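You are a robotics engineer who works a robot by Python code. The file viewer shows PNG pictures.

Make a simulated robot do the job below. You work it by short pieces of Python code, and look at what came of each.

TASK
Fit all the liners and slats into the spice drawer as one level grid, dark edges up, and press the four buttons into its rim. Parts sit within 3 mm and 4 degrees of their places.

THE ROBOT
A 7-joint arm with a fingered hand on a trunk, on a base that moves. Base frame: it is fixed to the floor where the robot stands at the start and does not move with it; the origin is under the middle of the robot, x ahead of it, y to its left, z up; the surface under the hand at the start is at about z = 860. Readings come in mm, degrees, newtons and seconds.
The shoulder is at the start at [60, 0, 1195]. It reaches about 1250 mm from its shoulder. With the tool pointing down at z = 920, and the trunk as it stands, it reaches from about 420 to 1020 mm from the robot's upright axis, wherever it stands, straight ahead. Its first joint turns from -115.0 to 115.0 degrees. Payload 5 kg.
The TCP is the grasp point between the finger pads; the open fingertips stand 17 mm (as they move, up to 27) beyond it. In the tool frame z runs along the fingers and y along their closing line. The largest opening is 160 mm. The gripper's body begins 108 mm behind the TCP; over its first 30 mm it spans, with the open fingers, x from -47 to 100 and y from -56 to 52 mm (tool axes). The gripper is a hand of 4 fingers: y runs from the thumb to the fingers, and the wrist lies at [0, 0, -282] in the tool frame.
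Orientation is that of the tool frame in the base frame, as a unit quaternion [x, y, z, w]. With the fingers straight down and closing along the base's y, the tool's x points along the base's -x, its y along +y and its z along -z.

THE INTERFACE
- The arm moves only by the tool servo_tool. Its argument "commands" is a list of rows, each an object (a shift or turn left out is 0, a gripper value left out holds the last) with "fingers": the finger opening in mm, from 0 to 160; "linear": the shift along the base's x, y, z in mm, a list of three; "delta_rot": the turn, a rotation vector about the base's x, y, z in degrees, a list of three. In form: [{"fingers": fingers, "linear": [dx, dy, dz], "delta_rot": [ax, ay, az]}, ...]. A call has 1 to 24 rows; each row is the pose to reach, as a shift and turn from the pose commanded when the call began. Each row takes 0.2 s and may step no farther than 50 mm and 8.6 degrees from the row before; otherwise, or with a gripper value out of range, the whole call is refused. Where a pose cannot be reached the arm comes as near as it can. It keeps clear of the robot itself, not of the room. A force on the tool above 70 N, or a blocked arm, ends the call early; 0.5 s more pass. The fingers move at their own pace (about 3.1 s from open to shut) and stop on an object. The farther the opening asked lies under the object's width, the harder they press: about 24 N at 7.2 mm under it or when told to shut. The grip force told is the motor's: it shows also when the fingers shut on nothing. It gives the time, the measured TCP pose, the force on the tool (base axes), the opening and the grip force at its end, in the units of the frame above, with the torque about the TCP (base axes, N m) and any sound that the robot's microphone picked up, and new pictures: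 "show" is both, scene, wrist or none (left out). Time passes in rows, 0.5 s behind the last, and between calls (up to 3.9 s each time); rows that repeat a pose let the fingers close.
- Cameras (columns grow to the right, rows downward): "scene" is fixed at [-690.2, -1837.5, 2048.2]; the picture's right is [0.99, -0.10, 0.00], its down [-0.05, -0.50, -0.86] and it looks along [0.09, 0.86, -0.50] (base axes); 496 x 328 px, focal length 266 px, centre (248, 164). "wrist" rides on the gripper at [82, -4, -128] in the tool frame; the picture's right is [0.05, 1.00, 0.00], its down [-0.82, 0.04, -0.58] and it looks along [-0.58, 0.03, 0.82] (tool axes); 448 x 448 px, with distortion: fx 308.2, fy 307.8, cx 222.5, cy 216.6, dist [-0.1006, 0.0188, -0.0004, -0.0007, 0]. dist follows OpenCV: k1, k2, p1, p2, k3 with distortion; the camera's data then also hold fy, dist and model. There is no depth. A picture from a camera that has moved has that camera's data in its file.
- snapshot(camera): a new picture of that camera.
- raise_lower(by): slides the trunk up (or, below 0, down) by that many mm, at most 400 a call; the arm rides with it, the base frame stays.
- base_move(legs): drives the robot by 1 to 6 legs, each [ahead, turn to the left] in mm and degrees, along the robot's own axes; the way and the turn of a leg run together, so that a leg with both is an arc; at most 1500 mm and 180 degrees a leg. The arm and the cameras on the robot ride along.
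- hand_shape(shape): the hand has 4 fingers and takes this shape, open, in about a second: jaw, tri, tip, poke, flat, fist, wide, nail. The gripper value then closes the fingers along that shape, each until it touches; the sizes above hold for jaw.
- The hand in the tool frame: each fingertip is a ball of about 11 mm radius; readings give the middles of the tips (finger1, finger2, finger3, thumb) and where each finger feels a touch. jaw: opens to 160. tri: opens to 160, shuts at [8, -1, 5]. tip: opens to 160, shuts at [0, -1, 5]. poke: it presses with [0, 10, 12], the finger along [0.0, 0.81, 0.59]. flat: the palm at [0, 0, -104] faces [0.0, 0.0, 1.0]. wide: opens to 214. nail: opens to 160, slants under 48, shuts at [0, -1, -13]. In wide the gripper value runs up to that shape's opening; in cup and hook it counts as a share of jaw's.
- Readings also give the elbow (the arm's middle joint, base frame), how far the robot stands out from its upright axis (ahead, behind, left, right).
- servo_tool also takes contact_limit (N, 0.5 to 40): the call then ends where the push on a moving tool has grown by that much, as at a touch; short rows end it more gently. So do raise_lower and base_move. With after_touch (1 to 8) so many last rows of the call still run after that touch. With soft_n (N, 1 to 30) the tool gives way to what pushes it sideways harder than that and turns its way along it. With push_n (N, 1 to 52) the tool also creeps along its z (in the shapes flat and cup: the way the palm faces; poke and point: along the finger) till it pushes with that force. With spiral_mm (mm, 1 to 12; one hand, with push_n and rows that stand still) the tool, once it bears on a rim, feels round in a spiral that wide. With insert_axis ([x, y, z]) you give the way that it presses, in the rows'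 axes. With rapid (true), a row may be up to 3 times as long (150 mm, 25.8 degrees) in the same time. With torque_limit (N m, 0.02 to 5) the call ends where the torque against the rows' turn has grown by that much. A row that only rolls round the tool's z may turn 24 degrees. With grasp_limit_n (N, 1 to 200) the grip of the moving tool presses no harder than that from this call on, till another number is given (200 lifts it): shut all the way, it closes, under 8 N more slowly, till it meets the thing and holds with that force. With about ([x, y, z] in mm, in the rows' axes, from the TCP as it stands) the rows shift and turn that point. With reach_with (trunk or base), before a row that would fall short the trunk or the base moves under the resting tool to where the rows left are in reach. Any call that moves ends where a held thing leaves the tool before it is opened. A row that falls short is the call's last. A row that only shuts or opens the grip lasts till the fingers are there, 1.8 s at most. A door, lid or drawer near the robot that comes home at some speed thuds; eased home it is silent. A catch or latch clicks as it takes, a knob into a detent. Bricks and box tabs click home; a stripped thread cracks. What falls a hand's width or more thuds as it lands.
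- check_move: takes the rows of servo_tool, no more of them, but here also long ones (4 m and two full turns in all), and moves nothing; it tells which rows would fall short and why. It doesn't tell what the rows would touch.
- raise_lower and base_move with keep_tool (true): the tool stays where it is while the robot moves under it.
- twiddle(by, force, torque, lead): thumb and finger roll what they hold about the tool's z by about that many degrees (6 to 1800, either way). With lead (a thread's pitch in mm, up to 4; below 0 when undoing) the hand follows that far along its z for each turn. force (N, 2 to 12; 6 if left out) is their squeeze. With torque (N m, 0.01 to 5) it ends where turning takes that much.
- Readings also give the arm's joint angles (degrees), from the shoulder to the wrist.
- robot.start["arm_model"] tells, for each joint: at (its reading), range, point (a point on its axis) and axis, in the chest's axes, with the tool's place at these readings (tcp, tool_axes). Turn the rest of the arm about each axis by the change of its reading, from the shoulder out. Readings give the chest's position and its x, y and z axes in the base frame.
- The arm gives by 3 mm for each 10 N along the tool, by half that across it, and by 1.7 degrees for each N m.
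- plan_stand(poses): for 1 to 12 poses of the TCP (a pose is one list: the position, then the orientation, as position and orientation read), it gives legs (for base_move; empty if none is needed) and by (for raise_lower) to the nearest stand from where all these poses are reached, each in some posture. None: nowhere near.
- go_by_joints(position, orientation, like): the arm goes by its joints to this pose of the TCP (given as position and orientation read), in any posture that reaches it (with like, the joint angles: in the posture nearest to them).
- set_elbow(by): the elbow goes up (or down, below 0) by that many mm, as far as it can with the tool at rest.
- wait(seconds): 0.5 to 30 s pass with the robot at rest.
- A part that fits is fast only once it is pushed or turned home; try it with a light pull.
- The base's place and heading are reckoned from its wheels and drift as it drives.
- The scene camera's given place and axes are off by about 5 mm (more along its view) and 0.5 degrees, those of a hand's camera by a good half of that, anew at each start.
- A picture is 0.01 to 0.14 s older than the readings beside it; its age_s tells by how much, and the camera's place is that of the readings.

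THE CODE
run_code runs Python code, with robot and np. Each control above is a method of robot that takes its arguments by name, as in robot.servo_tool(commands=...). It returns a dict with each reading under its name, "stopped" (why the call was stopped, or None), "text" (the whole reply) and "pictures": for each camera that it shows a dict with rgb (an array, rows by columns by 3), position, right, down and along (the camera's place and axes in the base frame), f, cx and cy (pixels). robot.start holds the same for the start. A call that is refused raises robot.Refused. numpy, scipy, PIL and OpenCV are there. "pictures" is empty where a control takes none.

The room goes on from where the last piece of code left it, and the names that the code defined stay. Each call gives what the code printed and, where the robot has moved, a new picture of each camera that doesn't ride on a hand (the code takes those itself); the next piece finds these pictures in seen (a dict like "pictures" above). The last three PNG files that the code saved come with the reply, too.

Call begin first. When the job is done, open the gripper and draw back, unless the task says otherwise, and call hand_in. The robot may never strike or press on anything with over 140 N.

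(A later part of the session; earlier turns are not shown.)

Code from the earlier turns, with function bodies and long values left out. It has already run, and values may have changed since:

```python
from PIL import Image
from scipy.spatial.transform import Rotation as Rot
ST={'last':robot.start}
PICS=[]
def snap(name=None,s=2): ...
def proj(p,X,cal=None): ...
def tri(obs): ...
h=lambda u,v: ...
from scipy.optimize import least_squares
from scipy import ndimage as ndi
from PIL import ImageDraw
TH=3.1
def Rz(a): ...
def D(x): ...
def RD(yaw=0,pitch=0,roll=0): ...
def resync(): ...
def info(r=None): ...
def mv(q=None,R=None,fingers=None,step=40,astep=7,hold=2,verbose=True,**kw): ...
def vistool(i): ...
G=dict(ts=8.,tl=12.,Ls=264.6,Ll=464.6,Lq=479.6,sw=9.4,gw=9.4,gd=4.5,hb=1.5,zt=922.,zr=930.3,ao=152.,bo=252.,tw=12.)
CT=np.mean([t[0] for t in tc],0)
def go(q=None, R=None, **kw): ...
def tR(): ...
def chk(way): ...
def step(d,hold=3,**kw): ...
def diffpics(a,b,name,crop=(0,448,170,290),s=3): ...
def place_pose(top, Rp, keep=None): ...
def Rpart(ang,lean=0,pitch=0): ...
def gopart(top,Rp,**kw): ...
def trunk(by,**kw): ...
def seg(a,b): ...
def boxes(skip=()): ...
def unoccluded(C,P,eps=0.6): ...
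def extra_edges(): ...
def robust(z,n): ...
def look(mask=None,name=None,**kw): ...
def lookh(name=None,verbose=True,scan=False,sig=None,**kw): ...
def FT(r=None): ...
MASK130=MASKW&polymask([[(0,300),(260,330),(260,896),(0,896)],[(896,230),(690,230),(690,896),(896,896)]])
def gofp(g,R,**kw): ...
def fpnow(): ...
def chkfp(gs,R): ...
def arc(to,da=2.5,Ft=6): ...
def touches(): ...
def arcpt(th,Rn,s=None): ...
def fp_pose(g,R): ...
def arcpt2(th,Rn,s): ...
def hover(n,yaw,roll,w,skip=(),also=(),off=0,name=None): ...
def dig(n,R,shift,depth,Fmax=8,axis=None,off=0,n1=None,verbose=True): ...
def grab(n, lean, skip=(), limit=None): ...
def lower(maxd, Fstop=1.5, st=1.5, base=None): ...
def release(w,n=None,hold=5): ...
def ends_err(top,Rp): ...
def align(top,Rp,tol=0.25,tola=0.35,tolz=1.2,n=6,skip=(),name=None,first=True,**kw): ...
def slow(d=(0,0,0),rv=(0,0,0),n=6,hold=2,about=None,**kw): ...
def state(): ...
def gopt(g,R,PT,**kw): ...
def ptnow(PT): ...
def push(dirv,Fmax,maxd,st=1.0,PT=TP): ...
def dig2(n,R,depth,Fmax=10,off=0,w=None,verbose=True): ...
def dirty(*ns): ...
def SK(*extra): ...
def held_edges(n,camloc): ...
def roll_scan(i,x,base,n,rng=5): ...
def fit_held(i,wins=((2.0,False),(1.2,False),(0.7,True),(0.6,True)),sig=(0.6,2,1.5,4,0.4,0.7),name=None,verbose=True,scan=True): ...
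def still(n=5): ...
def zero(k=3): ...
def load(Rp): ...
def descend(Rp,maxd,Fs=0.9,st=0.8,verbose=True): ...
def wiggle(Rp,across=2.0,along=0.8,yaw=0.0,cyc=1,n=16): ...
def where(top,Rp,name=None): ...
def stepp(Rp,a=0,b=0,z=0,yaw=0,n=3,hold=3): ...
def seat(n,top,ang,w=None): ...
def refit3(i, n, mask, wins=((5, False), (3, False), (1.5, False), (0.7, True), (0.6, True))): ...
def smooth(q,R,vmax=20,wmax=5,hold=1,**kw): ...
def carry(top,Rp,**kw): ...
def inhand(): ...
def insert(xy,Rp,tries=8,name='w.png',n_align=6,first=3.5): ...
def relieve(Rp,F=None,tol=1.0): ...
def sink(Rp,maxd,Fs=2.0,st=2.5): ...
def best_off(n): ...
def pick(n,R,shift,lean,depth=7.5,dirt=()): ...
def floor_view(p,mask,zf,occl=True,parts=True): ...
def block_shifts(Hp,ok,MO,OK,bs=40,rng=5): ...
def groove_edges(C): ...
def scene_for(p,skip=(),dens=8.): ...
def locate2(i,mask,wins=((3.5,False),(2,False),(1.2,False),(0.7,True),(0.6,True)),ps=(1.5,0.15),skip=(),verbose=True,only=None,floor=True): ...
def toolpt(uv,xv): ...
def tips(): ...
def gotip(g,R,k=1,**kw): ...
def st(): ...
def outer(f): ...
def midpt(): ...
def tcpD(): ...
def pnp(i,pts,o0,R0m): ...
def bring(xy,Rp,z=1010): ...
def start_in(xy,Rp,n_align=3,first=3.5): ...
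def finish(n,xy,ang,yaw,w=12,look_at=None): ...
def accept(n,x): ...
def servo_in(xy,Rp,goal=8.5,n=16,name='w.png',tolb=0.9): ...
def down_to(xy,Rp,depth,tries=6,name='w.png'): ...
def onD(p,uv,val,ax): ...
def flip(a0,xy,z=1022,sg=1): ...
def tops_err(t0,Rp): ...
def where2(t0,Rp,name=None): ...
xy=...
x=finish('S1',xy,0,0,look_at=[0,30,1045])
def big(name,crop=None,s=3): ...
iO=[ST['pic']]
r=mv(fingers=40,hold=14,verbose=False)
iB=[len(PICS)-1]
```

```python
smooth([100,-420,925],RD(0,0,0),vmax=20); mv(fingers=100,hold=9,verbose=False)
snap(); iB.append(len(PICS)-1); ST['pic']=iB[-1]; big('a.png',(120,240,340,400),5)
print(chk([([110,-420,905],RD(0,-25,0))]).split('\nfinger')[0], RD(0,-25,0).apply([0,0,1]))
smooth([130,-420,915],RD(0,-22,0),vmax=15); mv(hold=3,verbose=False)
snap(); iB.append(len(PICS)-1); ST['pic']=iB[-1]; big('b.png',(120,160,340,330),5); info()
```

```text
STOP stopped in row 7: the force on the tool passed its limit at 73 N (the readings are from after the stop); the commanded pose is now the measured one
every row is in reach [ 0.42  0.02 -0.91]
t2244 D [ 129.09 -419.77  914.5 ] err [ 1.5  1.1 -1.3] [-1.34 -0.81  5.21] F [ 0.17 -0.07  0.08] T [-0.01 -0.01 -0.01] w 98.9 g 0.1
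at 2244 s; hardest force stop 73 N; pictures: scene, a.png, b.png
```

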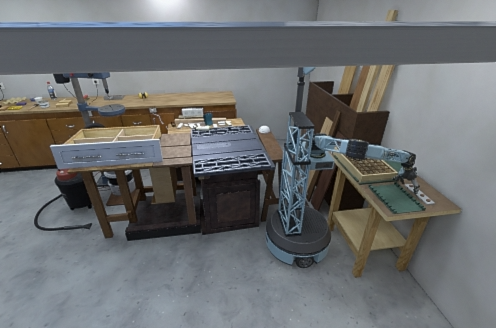

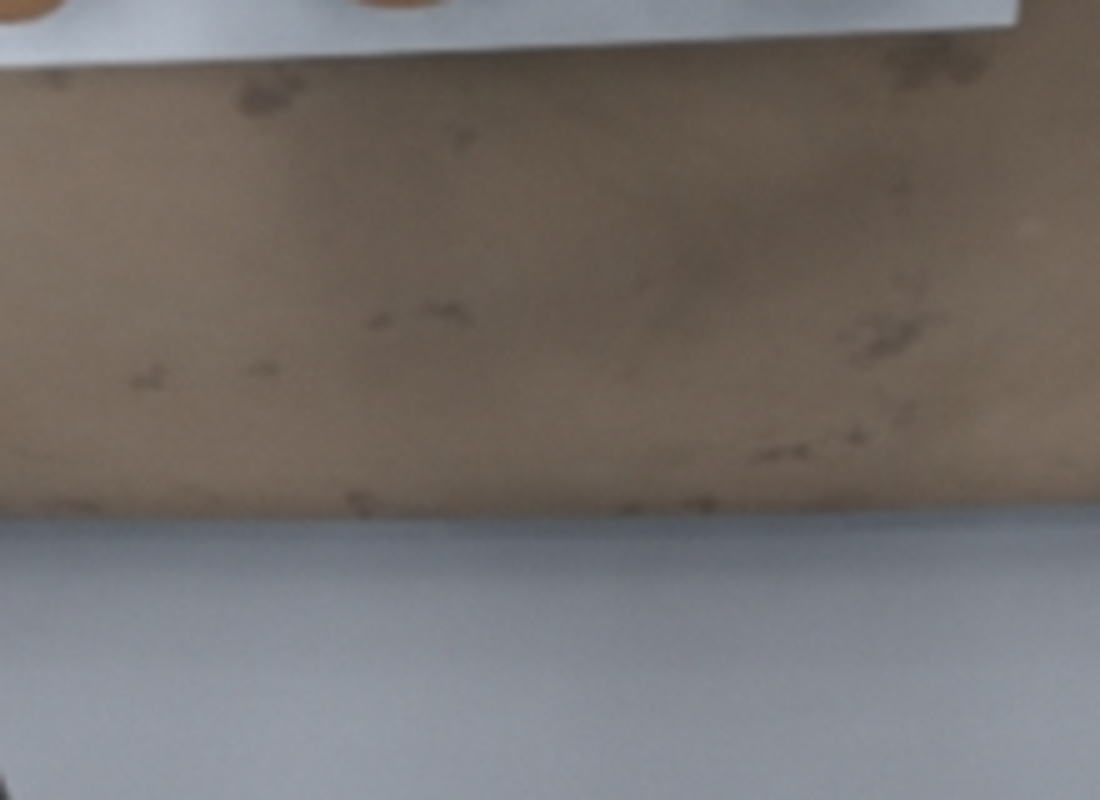

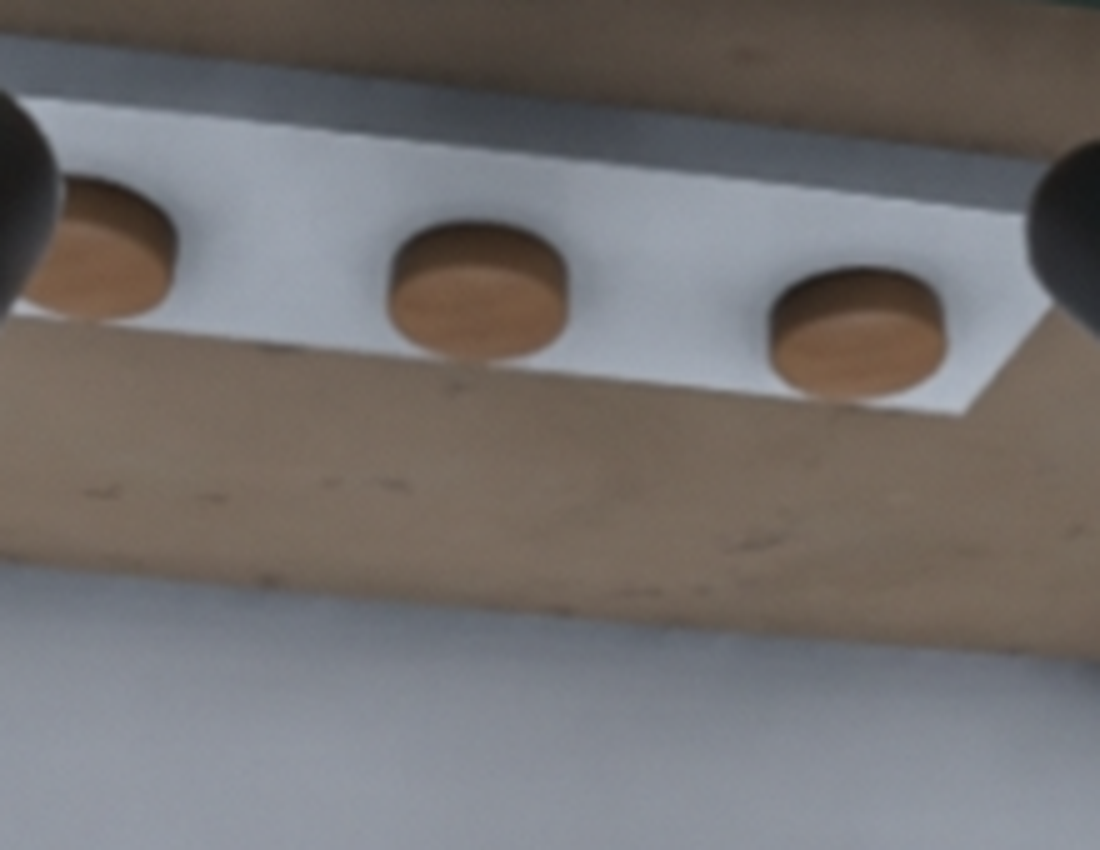

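```python
print(ST['last']['text'])
resync(); ST['bias']=(np.array([1.5,0,-1.]),Rot.identity())
slow([0,-10,90],n=10)
smooth([60,-330,1060],RD(0,0,0))
r=robot.hand_shape(shape='jaw'); ST['last']=r; print(r['fingertips'],r['grip_width'])
smooth([20,-100,1090],RD(-90,0,0),wmax=8); mv(fingers=160,hold=4,verbose=False); info()
ST['fix']=np.array([3,1,-0.5,-0.12,0.28,0.])
look(mask=MASK130,skip=SK(),name='w.png',wins=((10,False),(6,False),(3.5,False),(2,False),(1.2,False),(0.7,True))); big('a.png')
```

```text
t: 2243.8
position: [668.5, -360.3, 914.5]
orientation: [-0.074, 0.978, 0.002, 0.197]
contact_force: [0.2, -0.4, -0.4]
mean force: [0.17, -0.06, 0.08]
ft_torque: [-0.01, -0.01, -0.01]
grip_width: 98.9
grasp_force: 0.1
shape: nail
fingertips: [[30.7, 123.7, -14.1], [0.1, 60.1, 6.6], [-29.9, 124.9, -14.6], [0.3, -62.3, 4.7]]
joint angles: [87.2, 69.0, 77.6, 110.0, -80.3, 49.9, -77.3]
elbow: [127.2, -467.6, 1304.4]
joints allow a turn about the tool's z of: [360.0, -90.0]
trunk travel left (down, up): [-492.0, 498.0]
robot x, y, heading: [2.4, 1.8, 0.4]
stands out: [696.0, 310.0, 350.0, 554.0]
chest position: [0.3, 0.7, 1138.4]
chest axes: [[1.0, 0.0029, -0.0001], [-0.0029, 1.0, 0.0002], [0.0001, -0.0002, 1.0]]
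stops so far: 1, the hardest at 73 N
[[29.5, 89.2, 8.7], [-0.5, 90.1, 6.1], [-30.4, 90.5, 5.8], [-0.4, -91.6, 4.8]] 159.4
t2255 D [  18.73  -99.93 1090.8 ] err [ 0.23 -0.01 -0.2 ] [-0.09 -0.24 -0.02] F [-0.08 -0.09  0.05] T [ 0.01 -0.03 -0.03] w 159.7 g 0.1 
  look 495 D [  20.61  -97.77 1091.24] bias [2.1  2.14 0.24] [-0.22  0.01  0.01] fix [ 2.65  0.86 -0.05 -0.18  0.22  0.06] n 744 floor 1 med 0.26 fl 0.89 sd [0.4  0.3  0.16 0.06 0.06 0.03]
at 2255 s; pictures: scene, w.png, a.png
```

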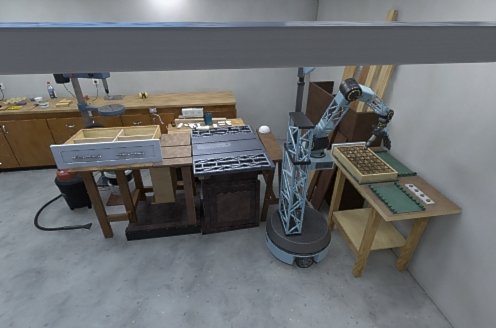

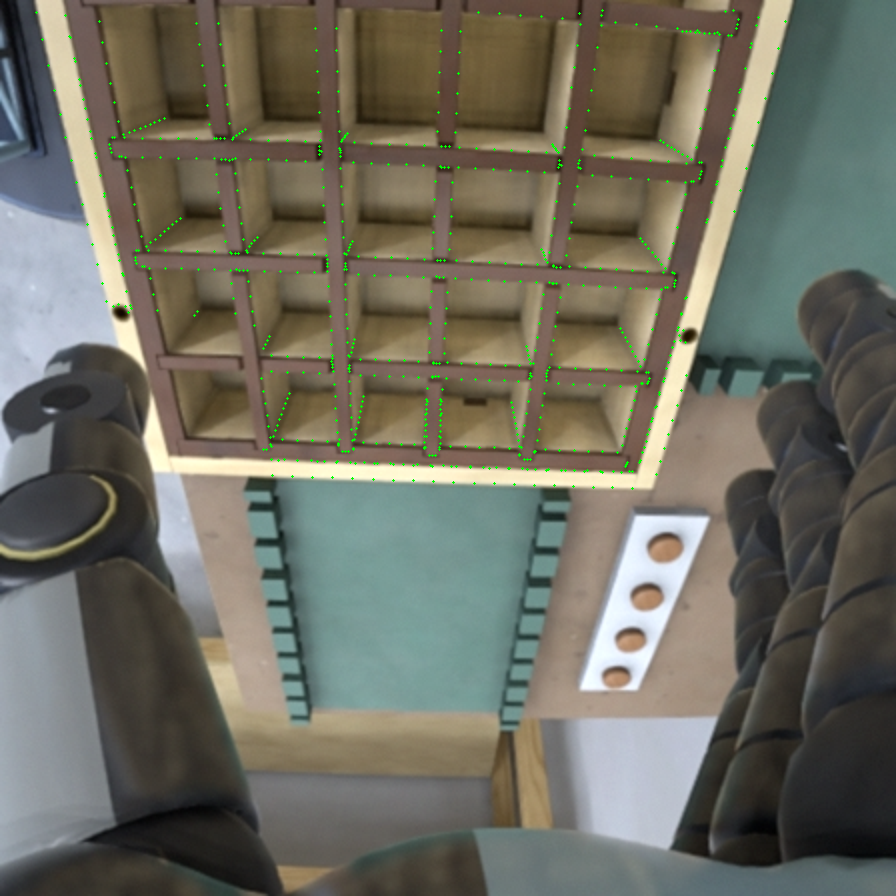

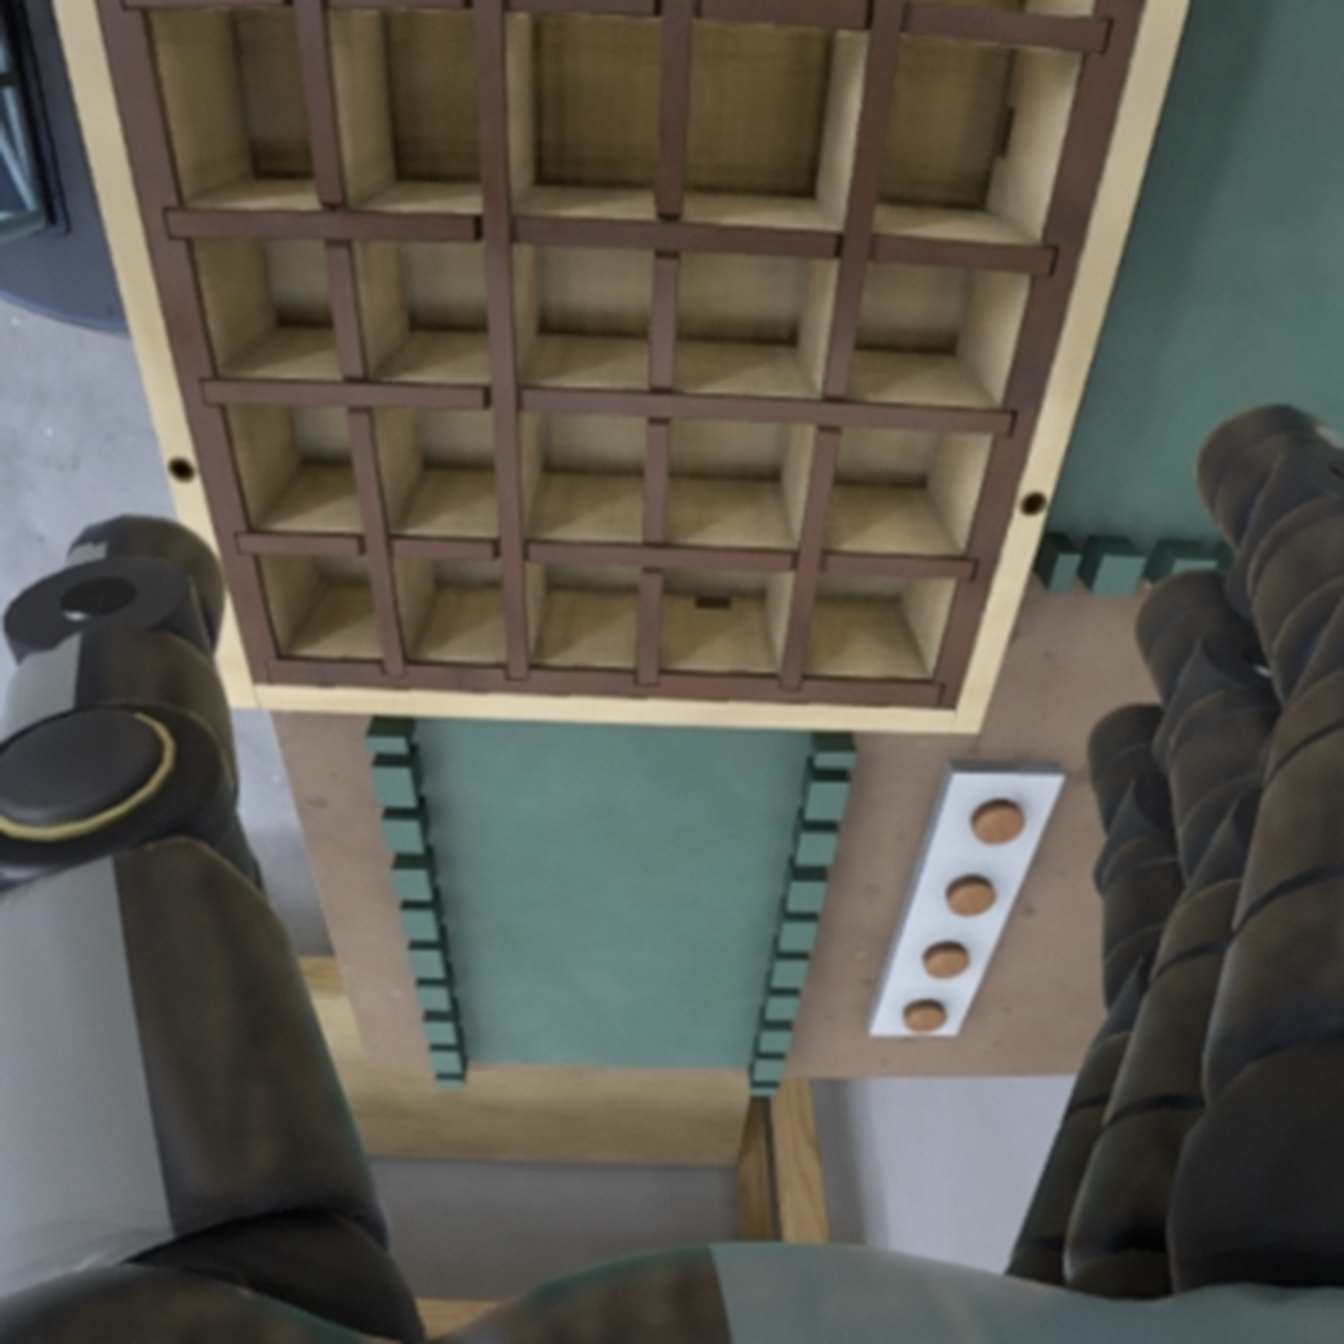

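```python
p=PICS[iB[-1]]; p['fix']=np.array([1.5,0,-0.5,-0.1,0.1,0])
def c5(x,y): return (2*(120+(x+.5)/5-.5)+.5,2*(160+(y+.5)/5-.5)+.5)
a=onD(p,c5(480,80),860,2); print('plate foot',a); b=onD(p,c5(480,138),a[0],0); print('plate top',b)
c=onD(p,c5(480,222),b[2],2); print('head foot',c); d=onD(p,c5(480,262),c[0],0); print('head top near',d); e=onD(p,c5(476,361),d[2],2); print('head top far',e)
print(onD(p,c5(388,305),d[2],2),onD(p,c5(568,315),d[2],2))
print('plate far',onD(p,c5(476,366),b[2],2))
for j in iB[:2]:
    PICS[j]['fix']=np.array([1.5,0,-0.5,-0.1,0.1,0])
print(D(tri([(iB[0],h(457,278)),(iB[1],h(462,353)),(iB[-1],h(*c5(858,350)))])[0]))
ST['pic']=iB[1]; big('a.png',(100,130,350,270),5)
```

```text
plate foot [ 171.64 -424.53  860.  ]
plate top [ 171.64 -423.94  870.09]
head foot [ 191.29 -421.63  870.09]
head top near [ 191.29 -421.23  877.01]
head top far [ 219.77 -418.52  877.01]
[ 205.76 -433.45  877.01] [ 202.96 -406.54  877.01]
plate far [ 233.59 -417.33  870.09]
[ 207.   -360.18  875.38]
at 2255 s; pictures: a.png
```

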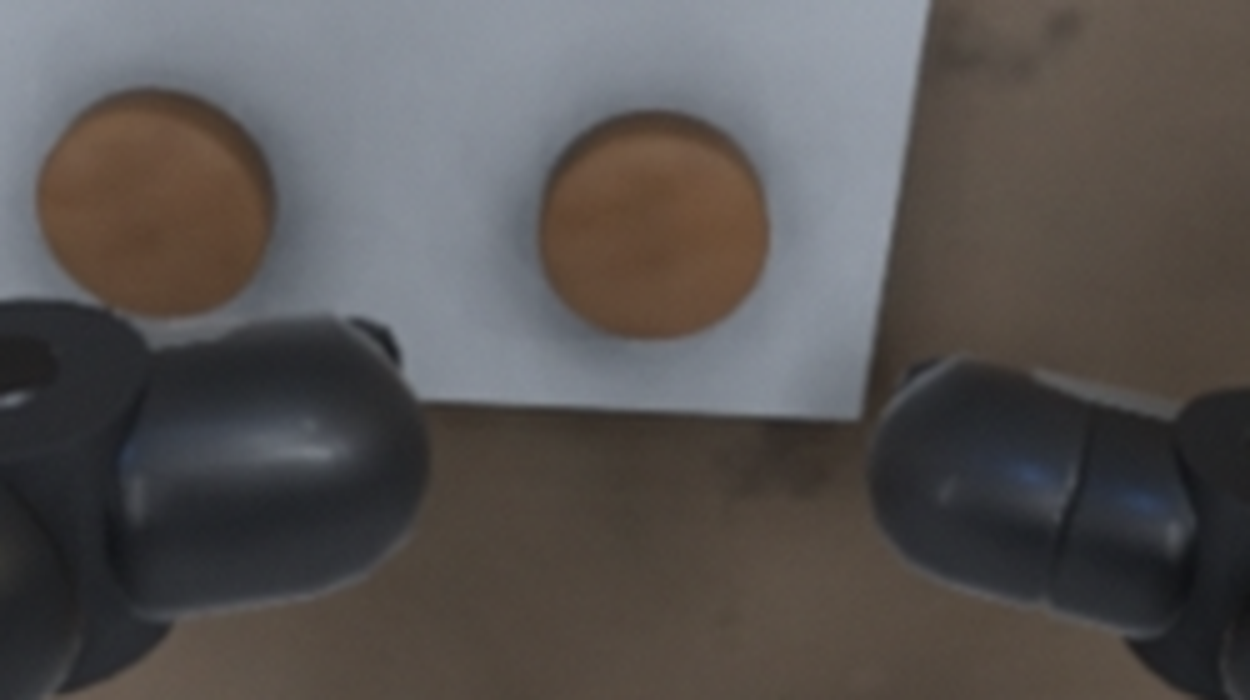

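```python
HOLES=[(146.1,G['vh0']),(146.1,G['vh1']),(-146.1,G['vh0']),(-146.1,G['vh1'])]
for u,v in HOLES:
    print(u,v,chk([([u,v,1000],RD(-90,0,0)),([u,v,932],RD(-90,0,0))]).split('\nfinger')[0])
R=RD(-90,0,0)
smooth([205,-420,1040],R,vmax=30)
r=robot.hand_shape(shape='nail'); ST['last']=r
r=mv(fingers=37,hold=16,verbose=False); print(r['fingertips'],r['grip_width'])
smooth([205,-360,960],R,vmax=20)
go([205,-360,895],R,step=10,hold=3,contact_limit=5)
i=snap('a.png'); print(ST['last']['stopped'],ST['last']['fingertips'],ST['last']['joint angles'])
```

```text
146.1 -148.05031226012383 every row is in reach
146.1 140.11552780527884 every row is in reach
-146.1 -148.05031226012383 would fall short: row 2 (row 2: joint 4 at its end (1 is at the shoulder); short by 53.0 mm and 0.0 degrees; the last pose is in reach with the trunk moved by -50.0 mm; with reach_with the robot looks for a place from which the rows are in reach)
-146.1 140.11552780527884 every row is in reach
[[30.4, 125.1, -14.7], [0.0, 29.4, -11.5], [-30.3, 123.8, -15.2], [0.0, -32.2, -14.0]] 37.3
t2272 D [ 201.92 -360.22  894.8 ] err [-0.97  1.93  0.04] [ 0.02  0.08 -0.01] F [ 0.33  0.47 -0.55] T [ 0.01 -0.   -0.01] w 37.3 g 0.0 
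None [[30.4, 125.1, -14.7], [0.0, 29.4, -11.5], [-30.3, 123.8, -15.2], [0.0, -32.2, -14.0]] [56.7, 57.3, 52.9, 89.7, -50.6, 59.6, 7.7]
at 2272 s; pictures: scene, a.png
```

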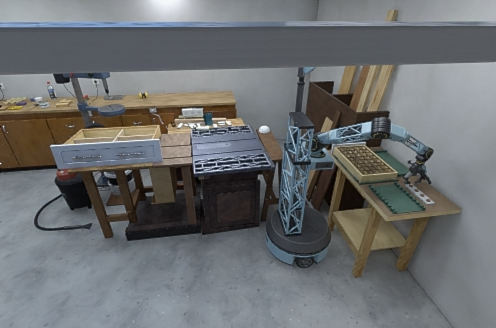

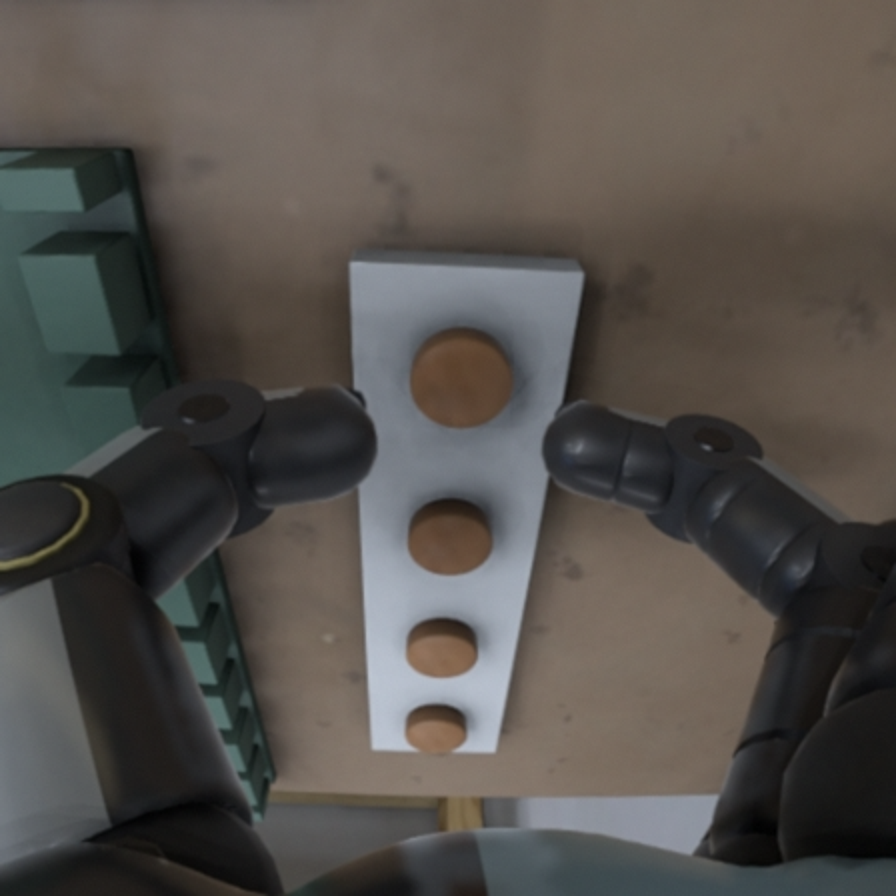

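```python
BR,BT=14.0,7.0
def tool_proj(i,X):
    vp,vR=vistool(i); return proj(PICS[i],vR.apply(X)+vp)
def btn_pts(x,n=72):
    # x: top centre (tool frame), tilt about tool x and y. Returns the silhouette points seen from the camera
    Rm=Rot.from_rotvec([x[3],x[4],0],degrees=True).as_matrix(); a=np.arange(n)*2*np.pi/n
    N=np.c_[np.cos(a),np.sin(a),0*a]@Rm.T; ax=Rm[:,2]; P=x[:3]+BR*N
    return P,N,ax
def fit_btn(i,x0,sig=(3,3,3,0.01,0.01),wins=(5,3,1.5,1.5),name=None,keep=None,verbose=True):
    im=PICS[i]['rgb'].astype(float); ch=ndi.gaussian_filter((im[...,0]-im[...,2])/(im.sum(2)/3+15),0.6); x0=np.array(x0,float); x=x0.copy()
    def sil(x,low=None):
        P,N,ax=btn_pts(x)
        if low is None: low=((CT-P)*N).sum(1)>0
        return P+np.where(low[:,None],ax*(BT-0.3),ax*0.3),N,low
    for w in wins:
        P,N,low=sil(x); uv=tool_proj(i,P); t=np.roll(uv,-1,0)-np.roll(uv,1,0); nn=np.c_[t[:,1],-t[:,0]]; nn/=np.linalg.norm(nn,axis=1)[:,None]
        nn*=np.sign((nn*(uv-uv.mean(0))).sum(1))[:,None]
        s=np.arange(-w-1,w+1.01,0.25); Q=uv[:,None]+nn[:,None]*s[None,:,None]
        pr=ndi.map_coordinates(ch,[Q[...,1],Q[...,0]],order=1); g=-(pr[:,8:]-pr[:,:-8]); sc=s[4:-4]; k=g.argmax(1); gm=g.max(1)
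        ok=(gm>0.12)&(k>0)&(k<len(sc)-1)&(low==np.roll(low,1))&(low==np.roll(low,-1))
        if keep is not None: ok&=keep(uv)
        tg=uv+nn*sc[k][:,None]
        f=lambda y:np.r_[((tool_proj(i,sil(y,low)[0])-tg)*nn).sum(1)[ok]/0.4,(y-x0)/np.array(sig)]
        r=least_squares(f,x,loss=lambda z:robust(z,int(ok.sum())),f_scale=1.5); x=r.x
    sd=np.sqrt(np.diag(np.linalg.inv(r.jac.T@r.jac)))
    if verbose: print('  button',x,'n',ok.sum(),'med %.2f'%(np.median(np.abs(r.fun[:-5]))*.4),'sd',sd)
    if name:
        c=uv.mean(0); x1,y1=int(c[0]-70),int(c[1]-60); S=7; I=Image.fromarray(PICS[i]['rgb']).crop((x1,y1,x1+140,y1+120)).resize((140*S,120*S),Image.LANCZOS); d=ImageDraw.Draw(I)
        Pt=btn_pts(x)[0]
        for q in tool_proj(i,Pt)[::2]: a,b=(q[0]-x1+.5)*S,(q[1]-y1+.5)*S; d.ellipse([a-1,b-1,a+1,b+1],fill=(0,255,255))
        for q,o in zip(tool_proj(i,sil(x)[0]),ok): a,b=(q[0]-x1+.5)*S,(q[1]-y1+.5)*S; d.ellipse([a-1.5,b-1.5,a+1.5,b+1.5],fill=(0,255,0) if o else (255,0,0))
        I.save(name)
    return x
PICS[i]['fix']=np.zeros(6)
xb=fit_btn(i,[0,0,19,0,0],name='w.png'); vp,vR=vistool(i); print(D(vp+vR.apply(xb[:3])))
for v in(-60,-120): x2=fit_btn(i,[v,0,19,0,0]); print(D(vp+vR.apply(x2[:3])))
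p=PICS[i]
for nm,uv,xv in [('thumb nail',(362,396),4),('finger nail',(562,410),4),('thumb front',(377,440),0),('finger front',(543,447),0)]: print(nm,toolpt(uv,xv))
```

```text
button [-3.34  1.76 21.2  -0.   -0.  ] n 68 med 0.24 sd [0.22 0.05 0.36 0.01 0.01]
[ 205.52 -363.06  872.51]
  button [-65.37   1.79  21.37   0.    -0.  ] n 68 med 0.24 sd [0.48 0.08 0.48 0.01 0.01]
[ 205.5  -425.09  872.  ]
  button [-125.97    1.71   20.15   -0.     -0.  ] n 66 med 0.27 sd [0.89 0.11 0.63 0.01 0.01]
[ 205.37 -485.7   872.88]
thumb nail [  4.   -23.13   1.9 ]
finger nail [ 4.   25.23 -0.8 ]
thumb front [  0.   -18.43 -10.51]
finger front [  0.    19.84 -10.79]
at 2272 s; pictures: w.png
```

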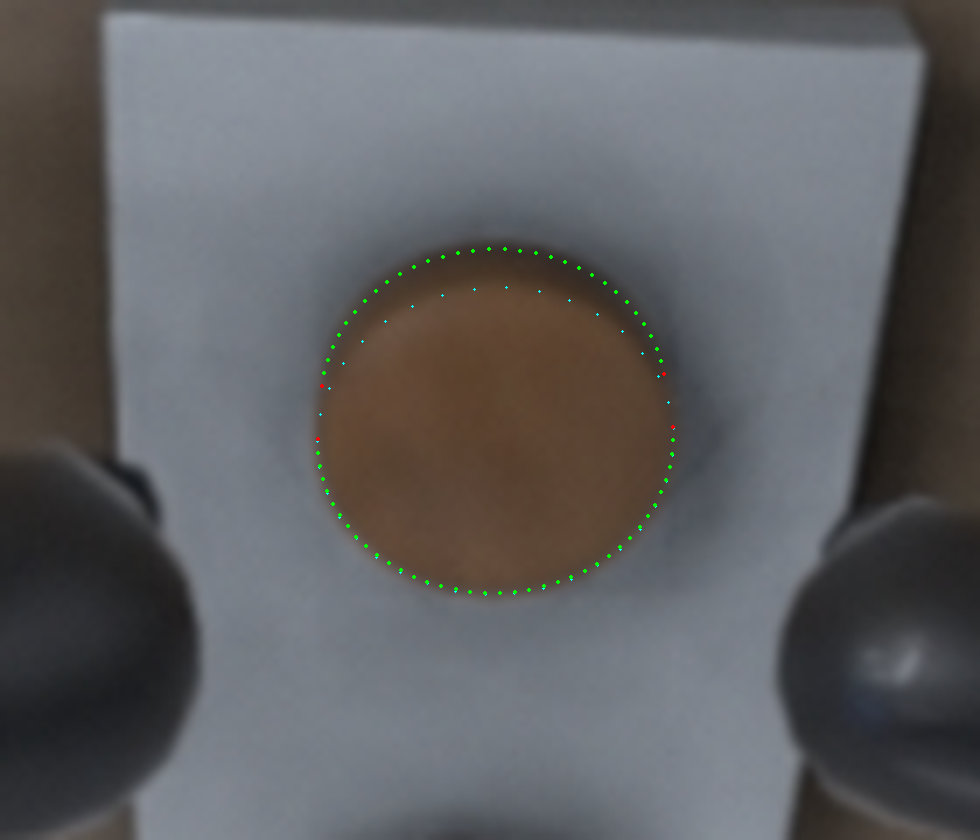

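```python
BR=13.72
xb=fit_btn(i,[-1.5,1.7,18,0,0]); x2=fit_btn(i,[-61,1.7,18,0,0]); x3=fit_btn(i,[-121,1.7,18,0,0])
def tstep(d,**kw):
    # step along the tool's axes
    return step(tR().apply(d)@Rz(TH),**kw)
def centre_btn(z0,n=3,tol=0.5):
    for k in range(n):
        i=snap(); xb=fit_btn(i,[0,0,z0,0,0],sig=(3,3,2,0.01,0.01)); ft=np.array(ST['last']['fingertips']); mid=np.array([(ft[1,0]+ft[3,0])/2,(ft[1,1]-10.3+ft[3,1]+13)/2])
        e=xb[:2]-mid; print('  off',e,'z',xb[2]); z0=xb[2]
        if np.abs(e).max()<tol: break
        tstep([e[0],e[1],0],step=1.5)
    return xb
tstep([xb[0],xb[1],10],step=3); xb=centre_btn(xb[2]-10)
for k in range(20):
    F=step([0,0,-1.5 if k<7 else -0.8],hold=2); print(k,F,touches())
    if F[2]>2.0: break
i=snap('w2.png'); xb=fit_btn(i,[0,0,-6,0,0],name='w.png'); print(ST['last']['fingertips'])
```

```text
button [-1.84  1.6  18.61 -0.   -0.  ] n 68 med 0.23 sd [0.22 0.05 0.35 0.01 0.01]
  button [-62.99   1.67  18.98   0.    -0.  ] n 67 med 0.24 sd [0.47 0.08 0.47 0.01 0.01]
  button [-122.78    1.55   17.92   -0.     -0.  ] n 67 med 0.26 sd [0.85 0.1  0.6  0.01 0.01]
  button [ 1.2   0.3   8.53 -0.   -0.  ] n 68 med 0.24 sd [0.2  0.05 0.31 0.01 0.01]
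  off [1.2  0.35] z 8.528494462526005
  button [ 0.25  0.15  8.59 -0.   -0.  ] n 66 med 0.22 sd [0.2  0.05 0.32 0.01 0.01]
  off [0.25 0.2 ] z 8.58978219629314
0 [ 0.41 -0.03  0.2 ] []
1 [-0.19 -0.42  0.26] []
2 [-0.43 -0.18  0.26] []
3 [-0.18 -0.64  0.45] []
4 [-0.5   0.31  0.26] []
5 [-0.01  0.26 -0.13] []
6 [-0.11  0.16  0.15] []
7 [-0.25 -0.41  0.04] []
8 [-0.25  0.2  -0.31] []
9 [ 0.31 -0.12 -0.17] []
10 [-0.07  0.31  0.19] []
11 [0.16 0.13 0.09] []
12 [ 0.39  0.17 -0.27] []
13 [-0.12 -0.96  2.24] [None, [22.8, -0.7], None, [-31.0, -0.4]]
  button [ 1.27 -0.34 -8.15 -0.   -0.  ] n 63 med 0.24 sd [0.19 0.05 0.26 0.01 0.01]
[[30.4, 125.1, -14.7], [0.0, 29.4, -11.5], [-30.3, 123.8, -15.2], [0.0, -32.2, -14.0]]
at 2284 s; pictures: scene, w2.png, w.png
```

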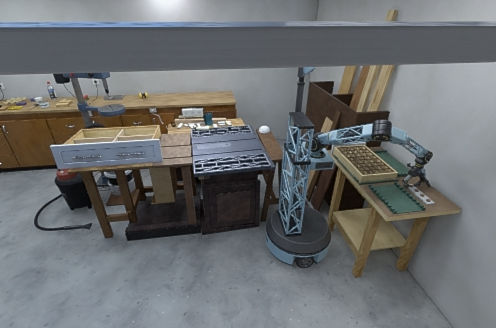

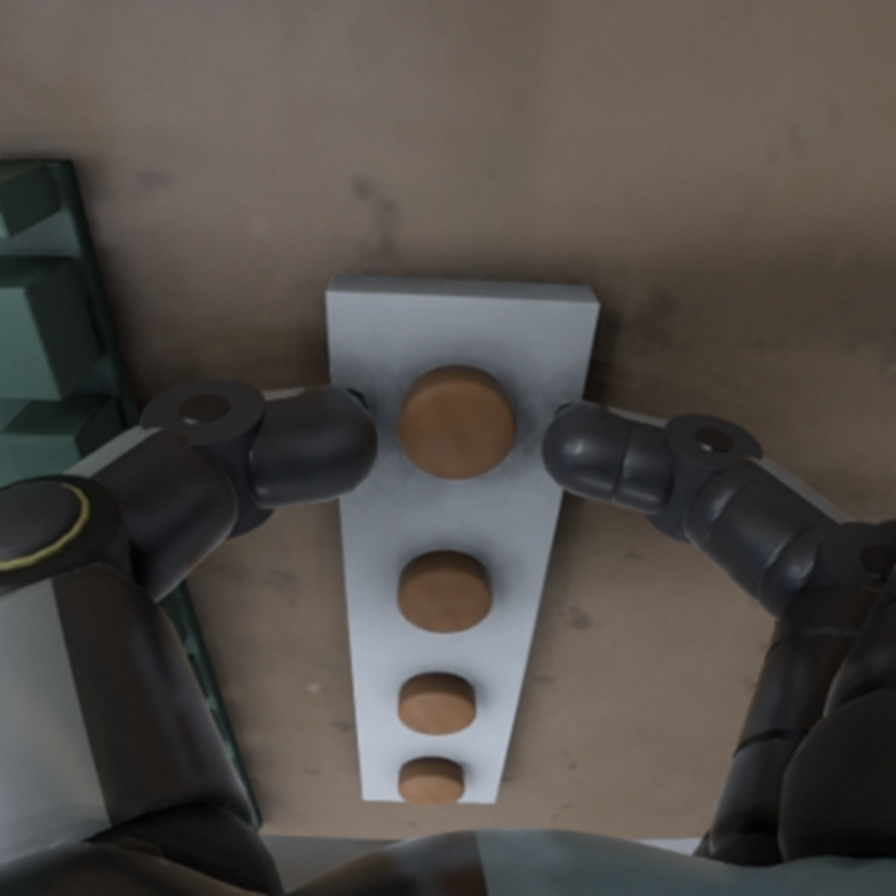

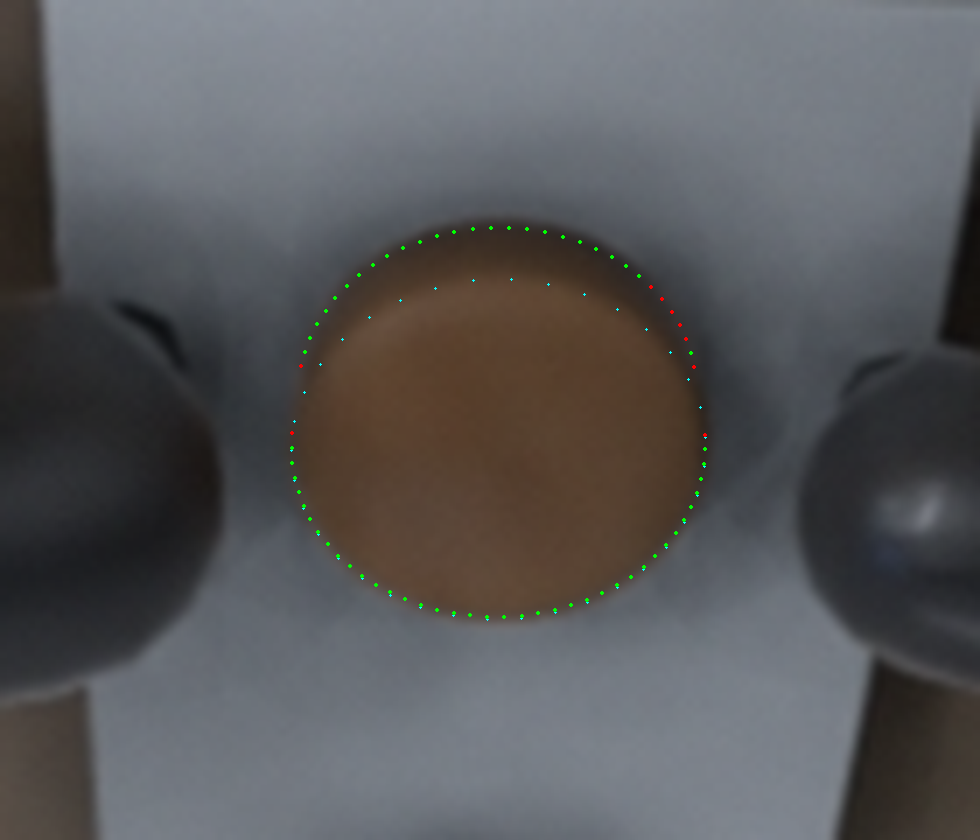

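```python
step([0,0,1.2],hold=2); tstep([1.2,-0.3,0],step=0.6); F=step([0,0,-1.2],hold=2); print(F)
i=snap(); xb=fit_btn(i,[0,0,-8,0,0])
r=robot.servo_tool(commands=[{'fingers':0}]*5,grasp_limit_n=5,push_n=3); ST['last']=r; resync(); print(r['text'])
i=snap('w2.png'); xb=fit_btn(i,[0,0,-8,0,0])
for k in range(2):
    F=step([0,0,3],hold=2); print(F,ST['last']['grip_width'],ST['last']['grasp_force'],touches())
    i=snap(); xb=fit_btn(i,xb,sig=(2,2,2,3,3),name='w.png')
```

```text
[-0.04 -0.27  1.08]
  button [ 0.33 -0.48 -7.9  -0.   -0.  ] n 67 med 0.24 sd [0.22 0.05 0.28 0.01 0.01]
t: 2288.7
position: [741.0, -297.5, 870.4]
orientation: [0.688, 0.726, 0.001, -0.002]
contact_force: [0.3, 0.2, 3.1]
mean force: [0.14, 0.11, 2.41]
ft_torque: [-0.01, 0.05, 0.02]
grip_width: 24.6
grasp_force: 4.5
shape: nail
fingertips: [[30.6, 107.3, -1.0], [0.0, 20.9, -12.1], [-30.0, 106.0, -1.4], [0.2, -25.9, -14.9]]
touch: [-, [0.6, 14.2, -10.2], -, [0.7, -18.8, -10.0]]
joint angles: [56.1, 59.0, 51.7, 89.5, -51.9, 58.2, 8.2]
elbow: [337.2, -345.2, 1371.9]
joints allow a turn about the tool's z of: [240.0, -190.0]
trunk travel left (down, up): [-492.0, 498.0]
robot x, y, heading: [2.4, 1.8, 0.4]
stands out: [861.0, 310.0, 350.0, 435.0]
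chest position: [0.0, -0.9, 1137.0]
chest axes: [[1.0, 0.0029, 0.0], [-0.0029, 1.0, 0.0001], [0.0, -0.0001, 1.0]]
stops so far: 1, the hardest at 73 N
  button [ 0.49 -0.59 -9.21 -0.   -0.  ] n 61 med 0.25 sd [0.21 0.07 0.3  0.01 0.01]
[0.05 0.08 0.39] 23.9 4.7 [None, [12.4, -11.6], [100.4, 11.6], [-16.1, -13.4]]
  button [-0.47 -0.83 -6.69 -2.7  -5.39] n 61 med 0.23 sd [0.24 0.12 0.45 1.22 1.1 ]
[-0.05 -0.02 -0.05] 23.7 3.4 [None, [11.6, -12.4], None, [-16.2, -11.5]]
  button [-0.47 -0.85 -5.92 -4.36 -6.22] n 60 med 0.24 sd [0.25 0.12 0.48 1.29 1.21]
at 2291 s; pictures: scene, w2.png, w.png
```

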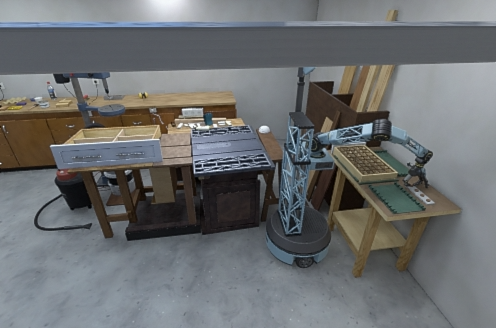

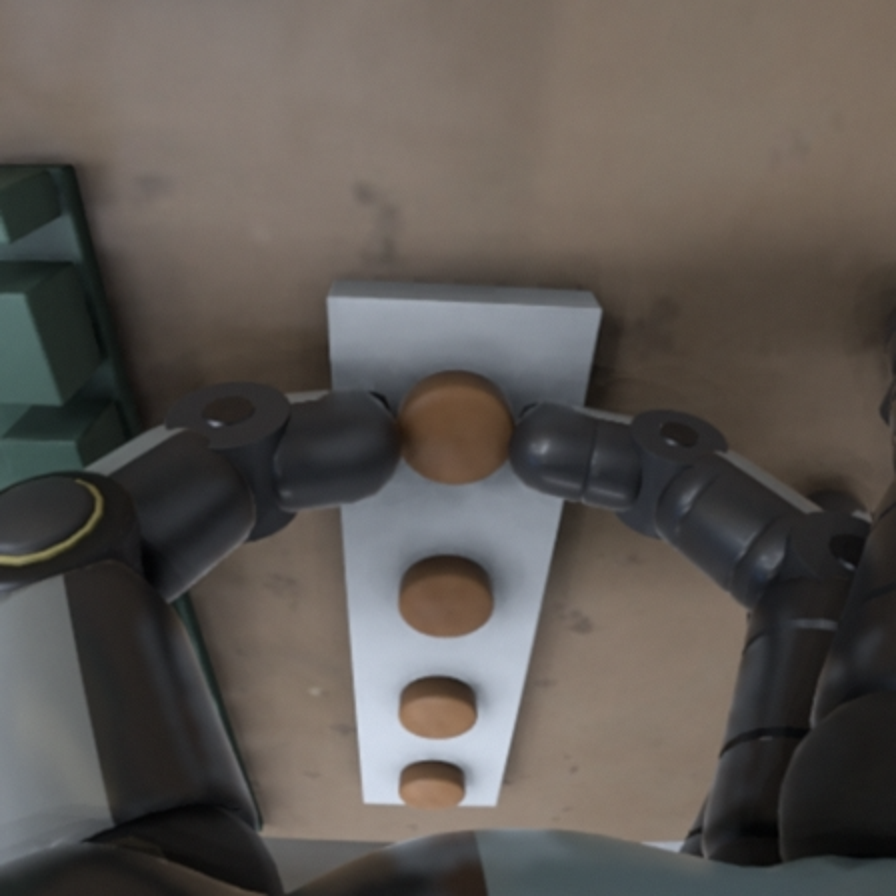

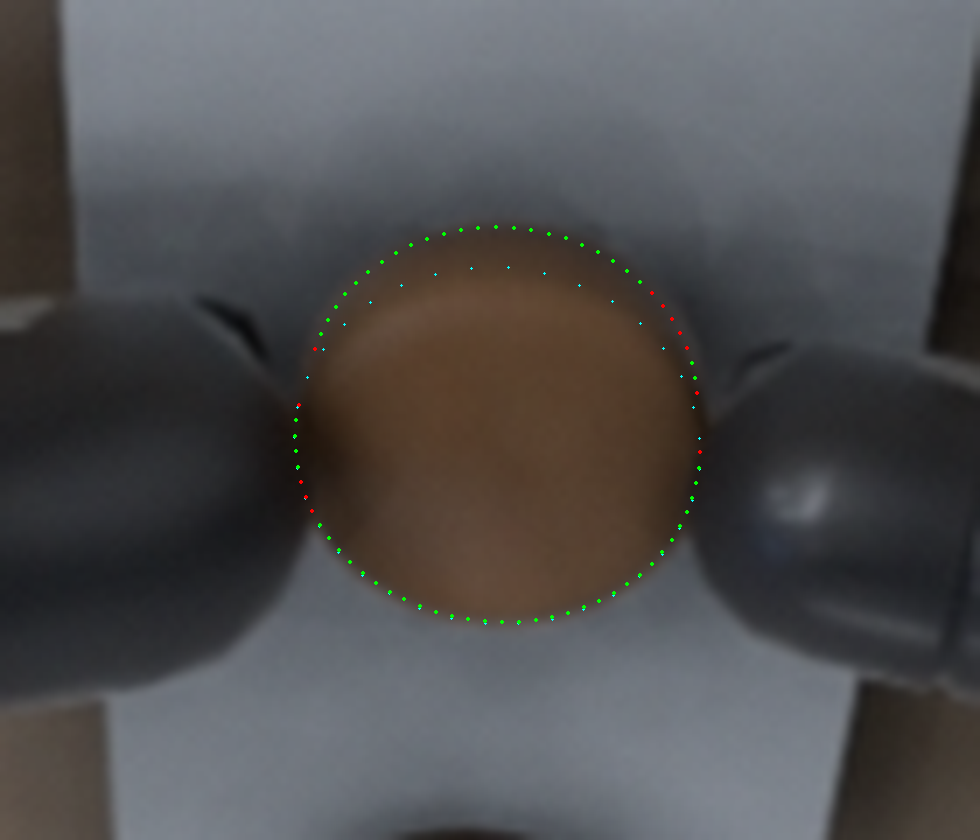

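```python
def bh(name=None,verbose=True):
    i=snap(); x=fit_btn(i,ST.get('xb',np.array([0,-0.6,-8.5,0,0])),sig=(2,2,2,0.01,0.01),name=name,verbose=verbose); ST['xb']=x; return x
ST['xb']=np.array([0.4,-0.6,-8.5,0,0]); bh()
slow([0,0,14],n=5); bh(); print(ST['last']['fingertips'],touches(),ST['last']['grasp_force'])
slow([0,0,30],n=6); bh('w.png'); print(ST['last']['fingertips'],touches(),ST['last']['grasp_force']); snap('w2.png')
```

```text
button [ 1.25 -0.51 -9.19 -0.   -0.  ] n 58 med 0.27 sd [0.22 0.07 0.32 0.01 0.01]
  button [ 0.57 -0.53 -8.22 -0.   -0.  ] n 55 med 0.44 sd [0.26 0.08 0.37 0.01 0.01]
[[29.7, 109.7, -3.9], [0.0, 20.9, -12.1], [-31.1, 109.1, -3.9], [-0.1, -26.0, -14.0]] [None, [11.7, -13.3], None, [-15.9, -11.7]] 3.0
  button [-0.53 -0.43 -6.38 -0.   -0.  ] n 53 med 0.28 sd [0.25 0.06 0.42 0.01 0.01]
[[29.7, 109.7, -3.9], [0.0, 20.9, -12.1], [-31.1, 109.1, -3.9], [-0.1, -26.0, -14.0]] [None, [11.7, -12.6], None, [-16.0, -12.0]] 2.8
at 2294 s; pictures: scene, w.png, w2.png
```

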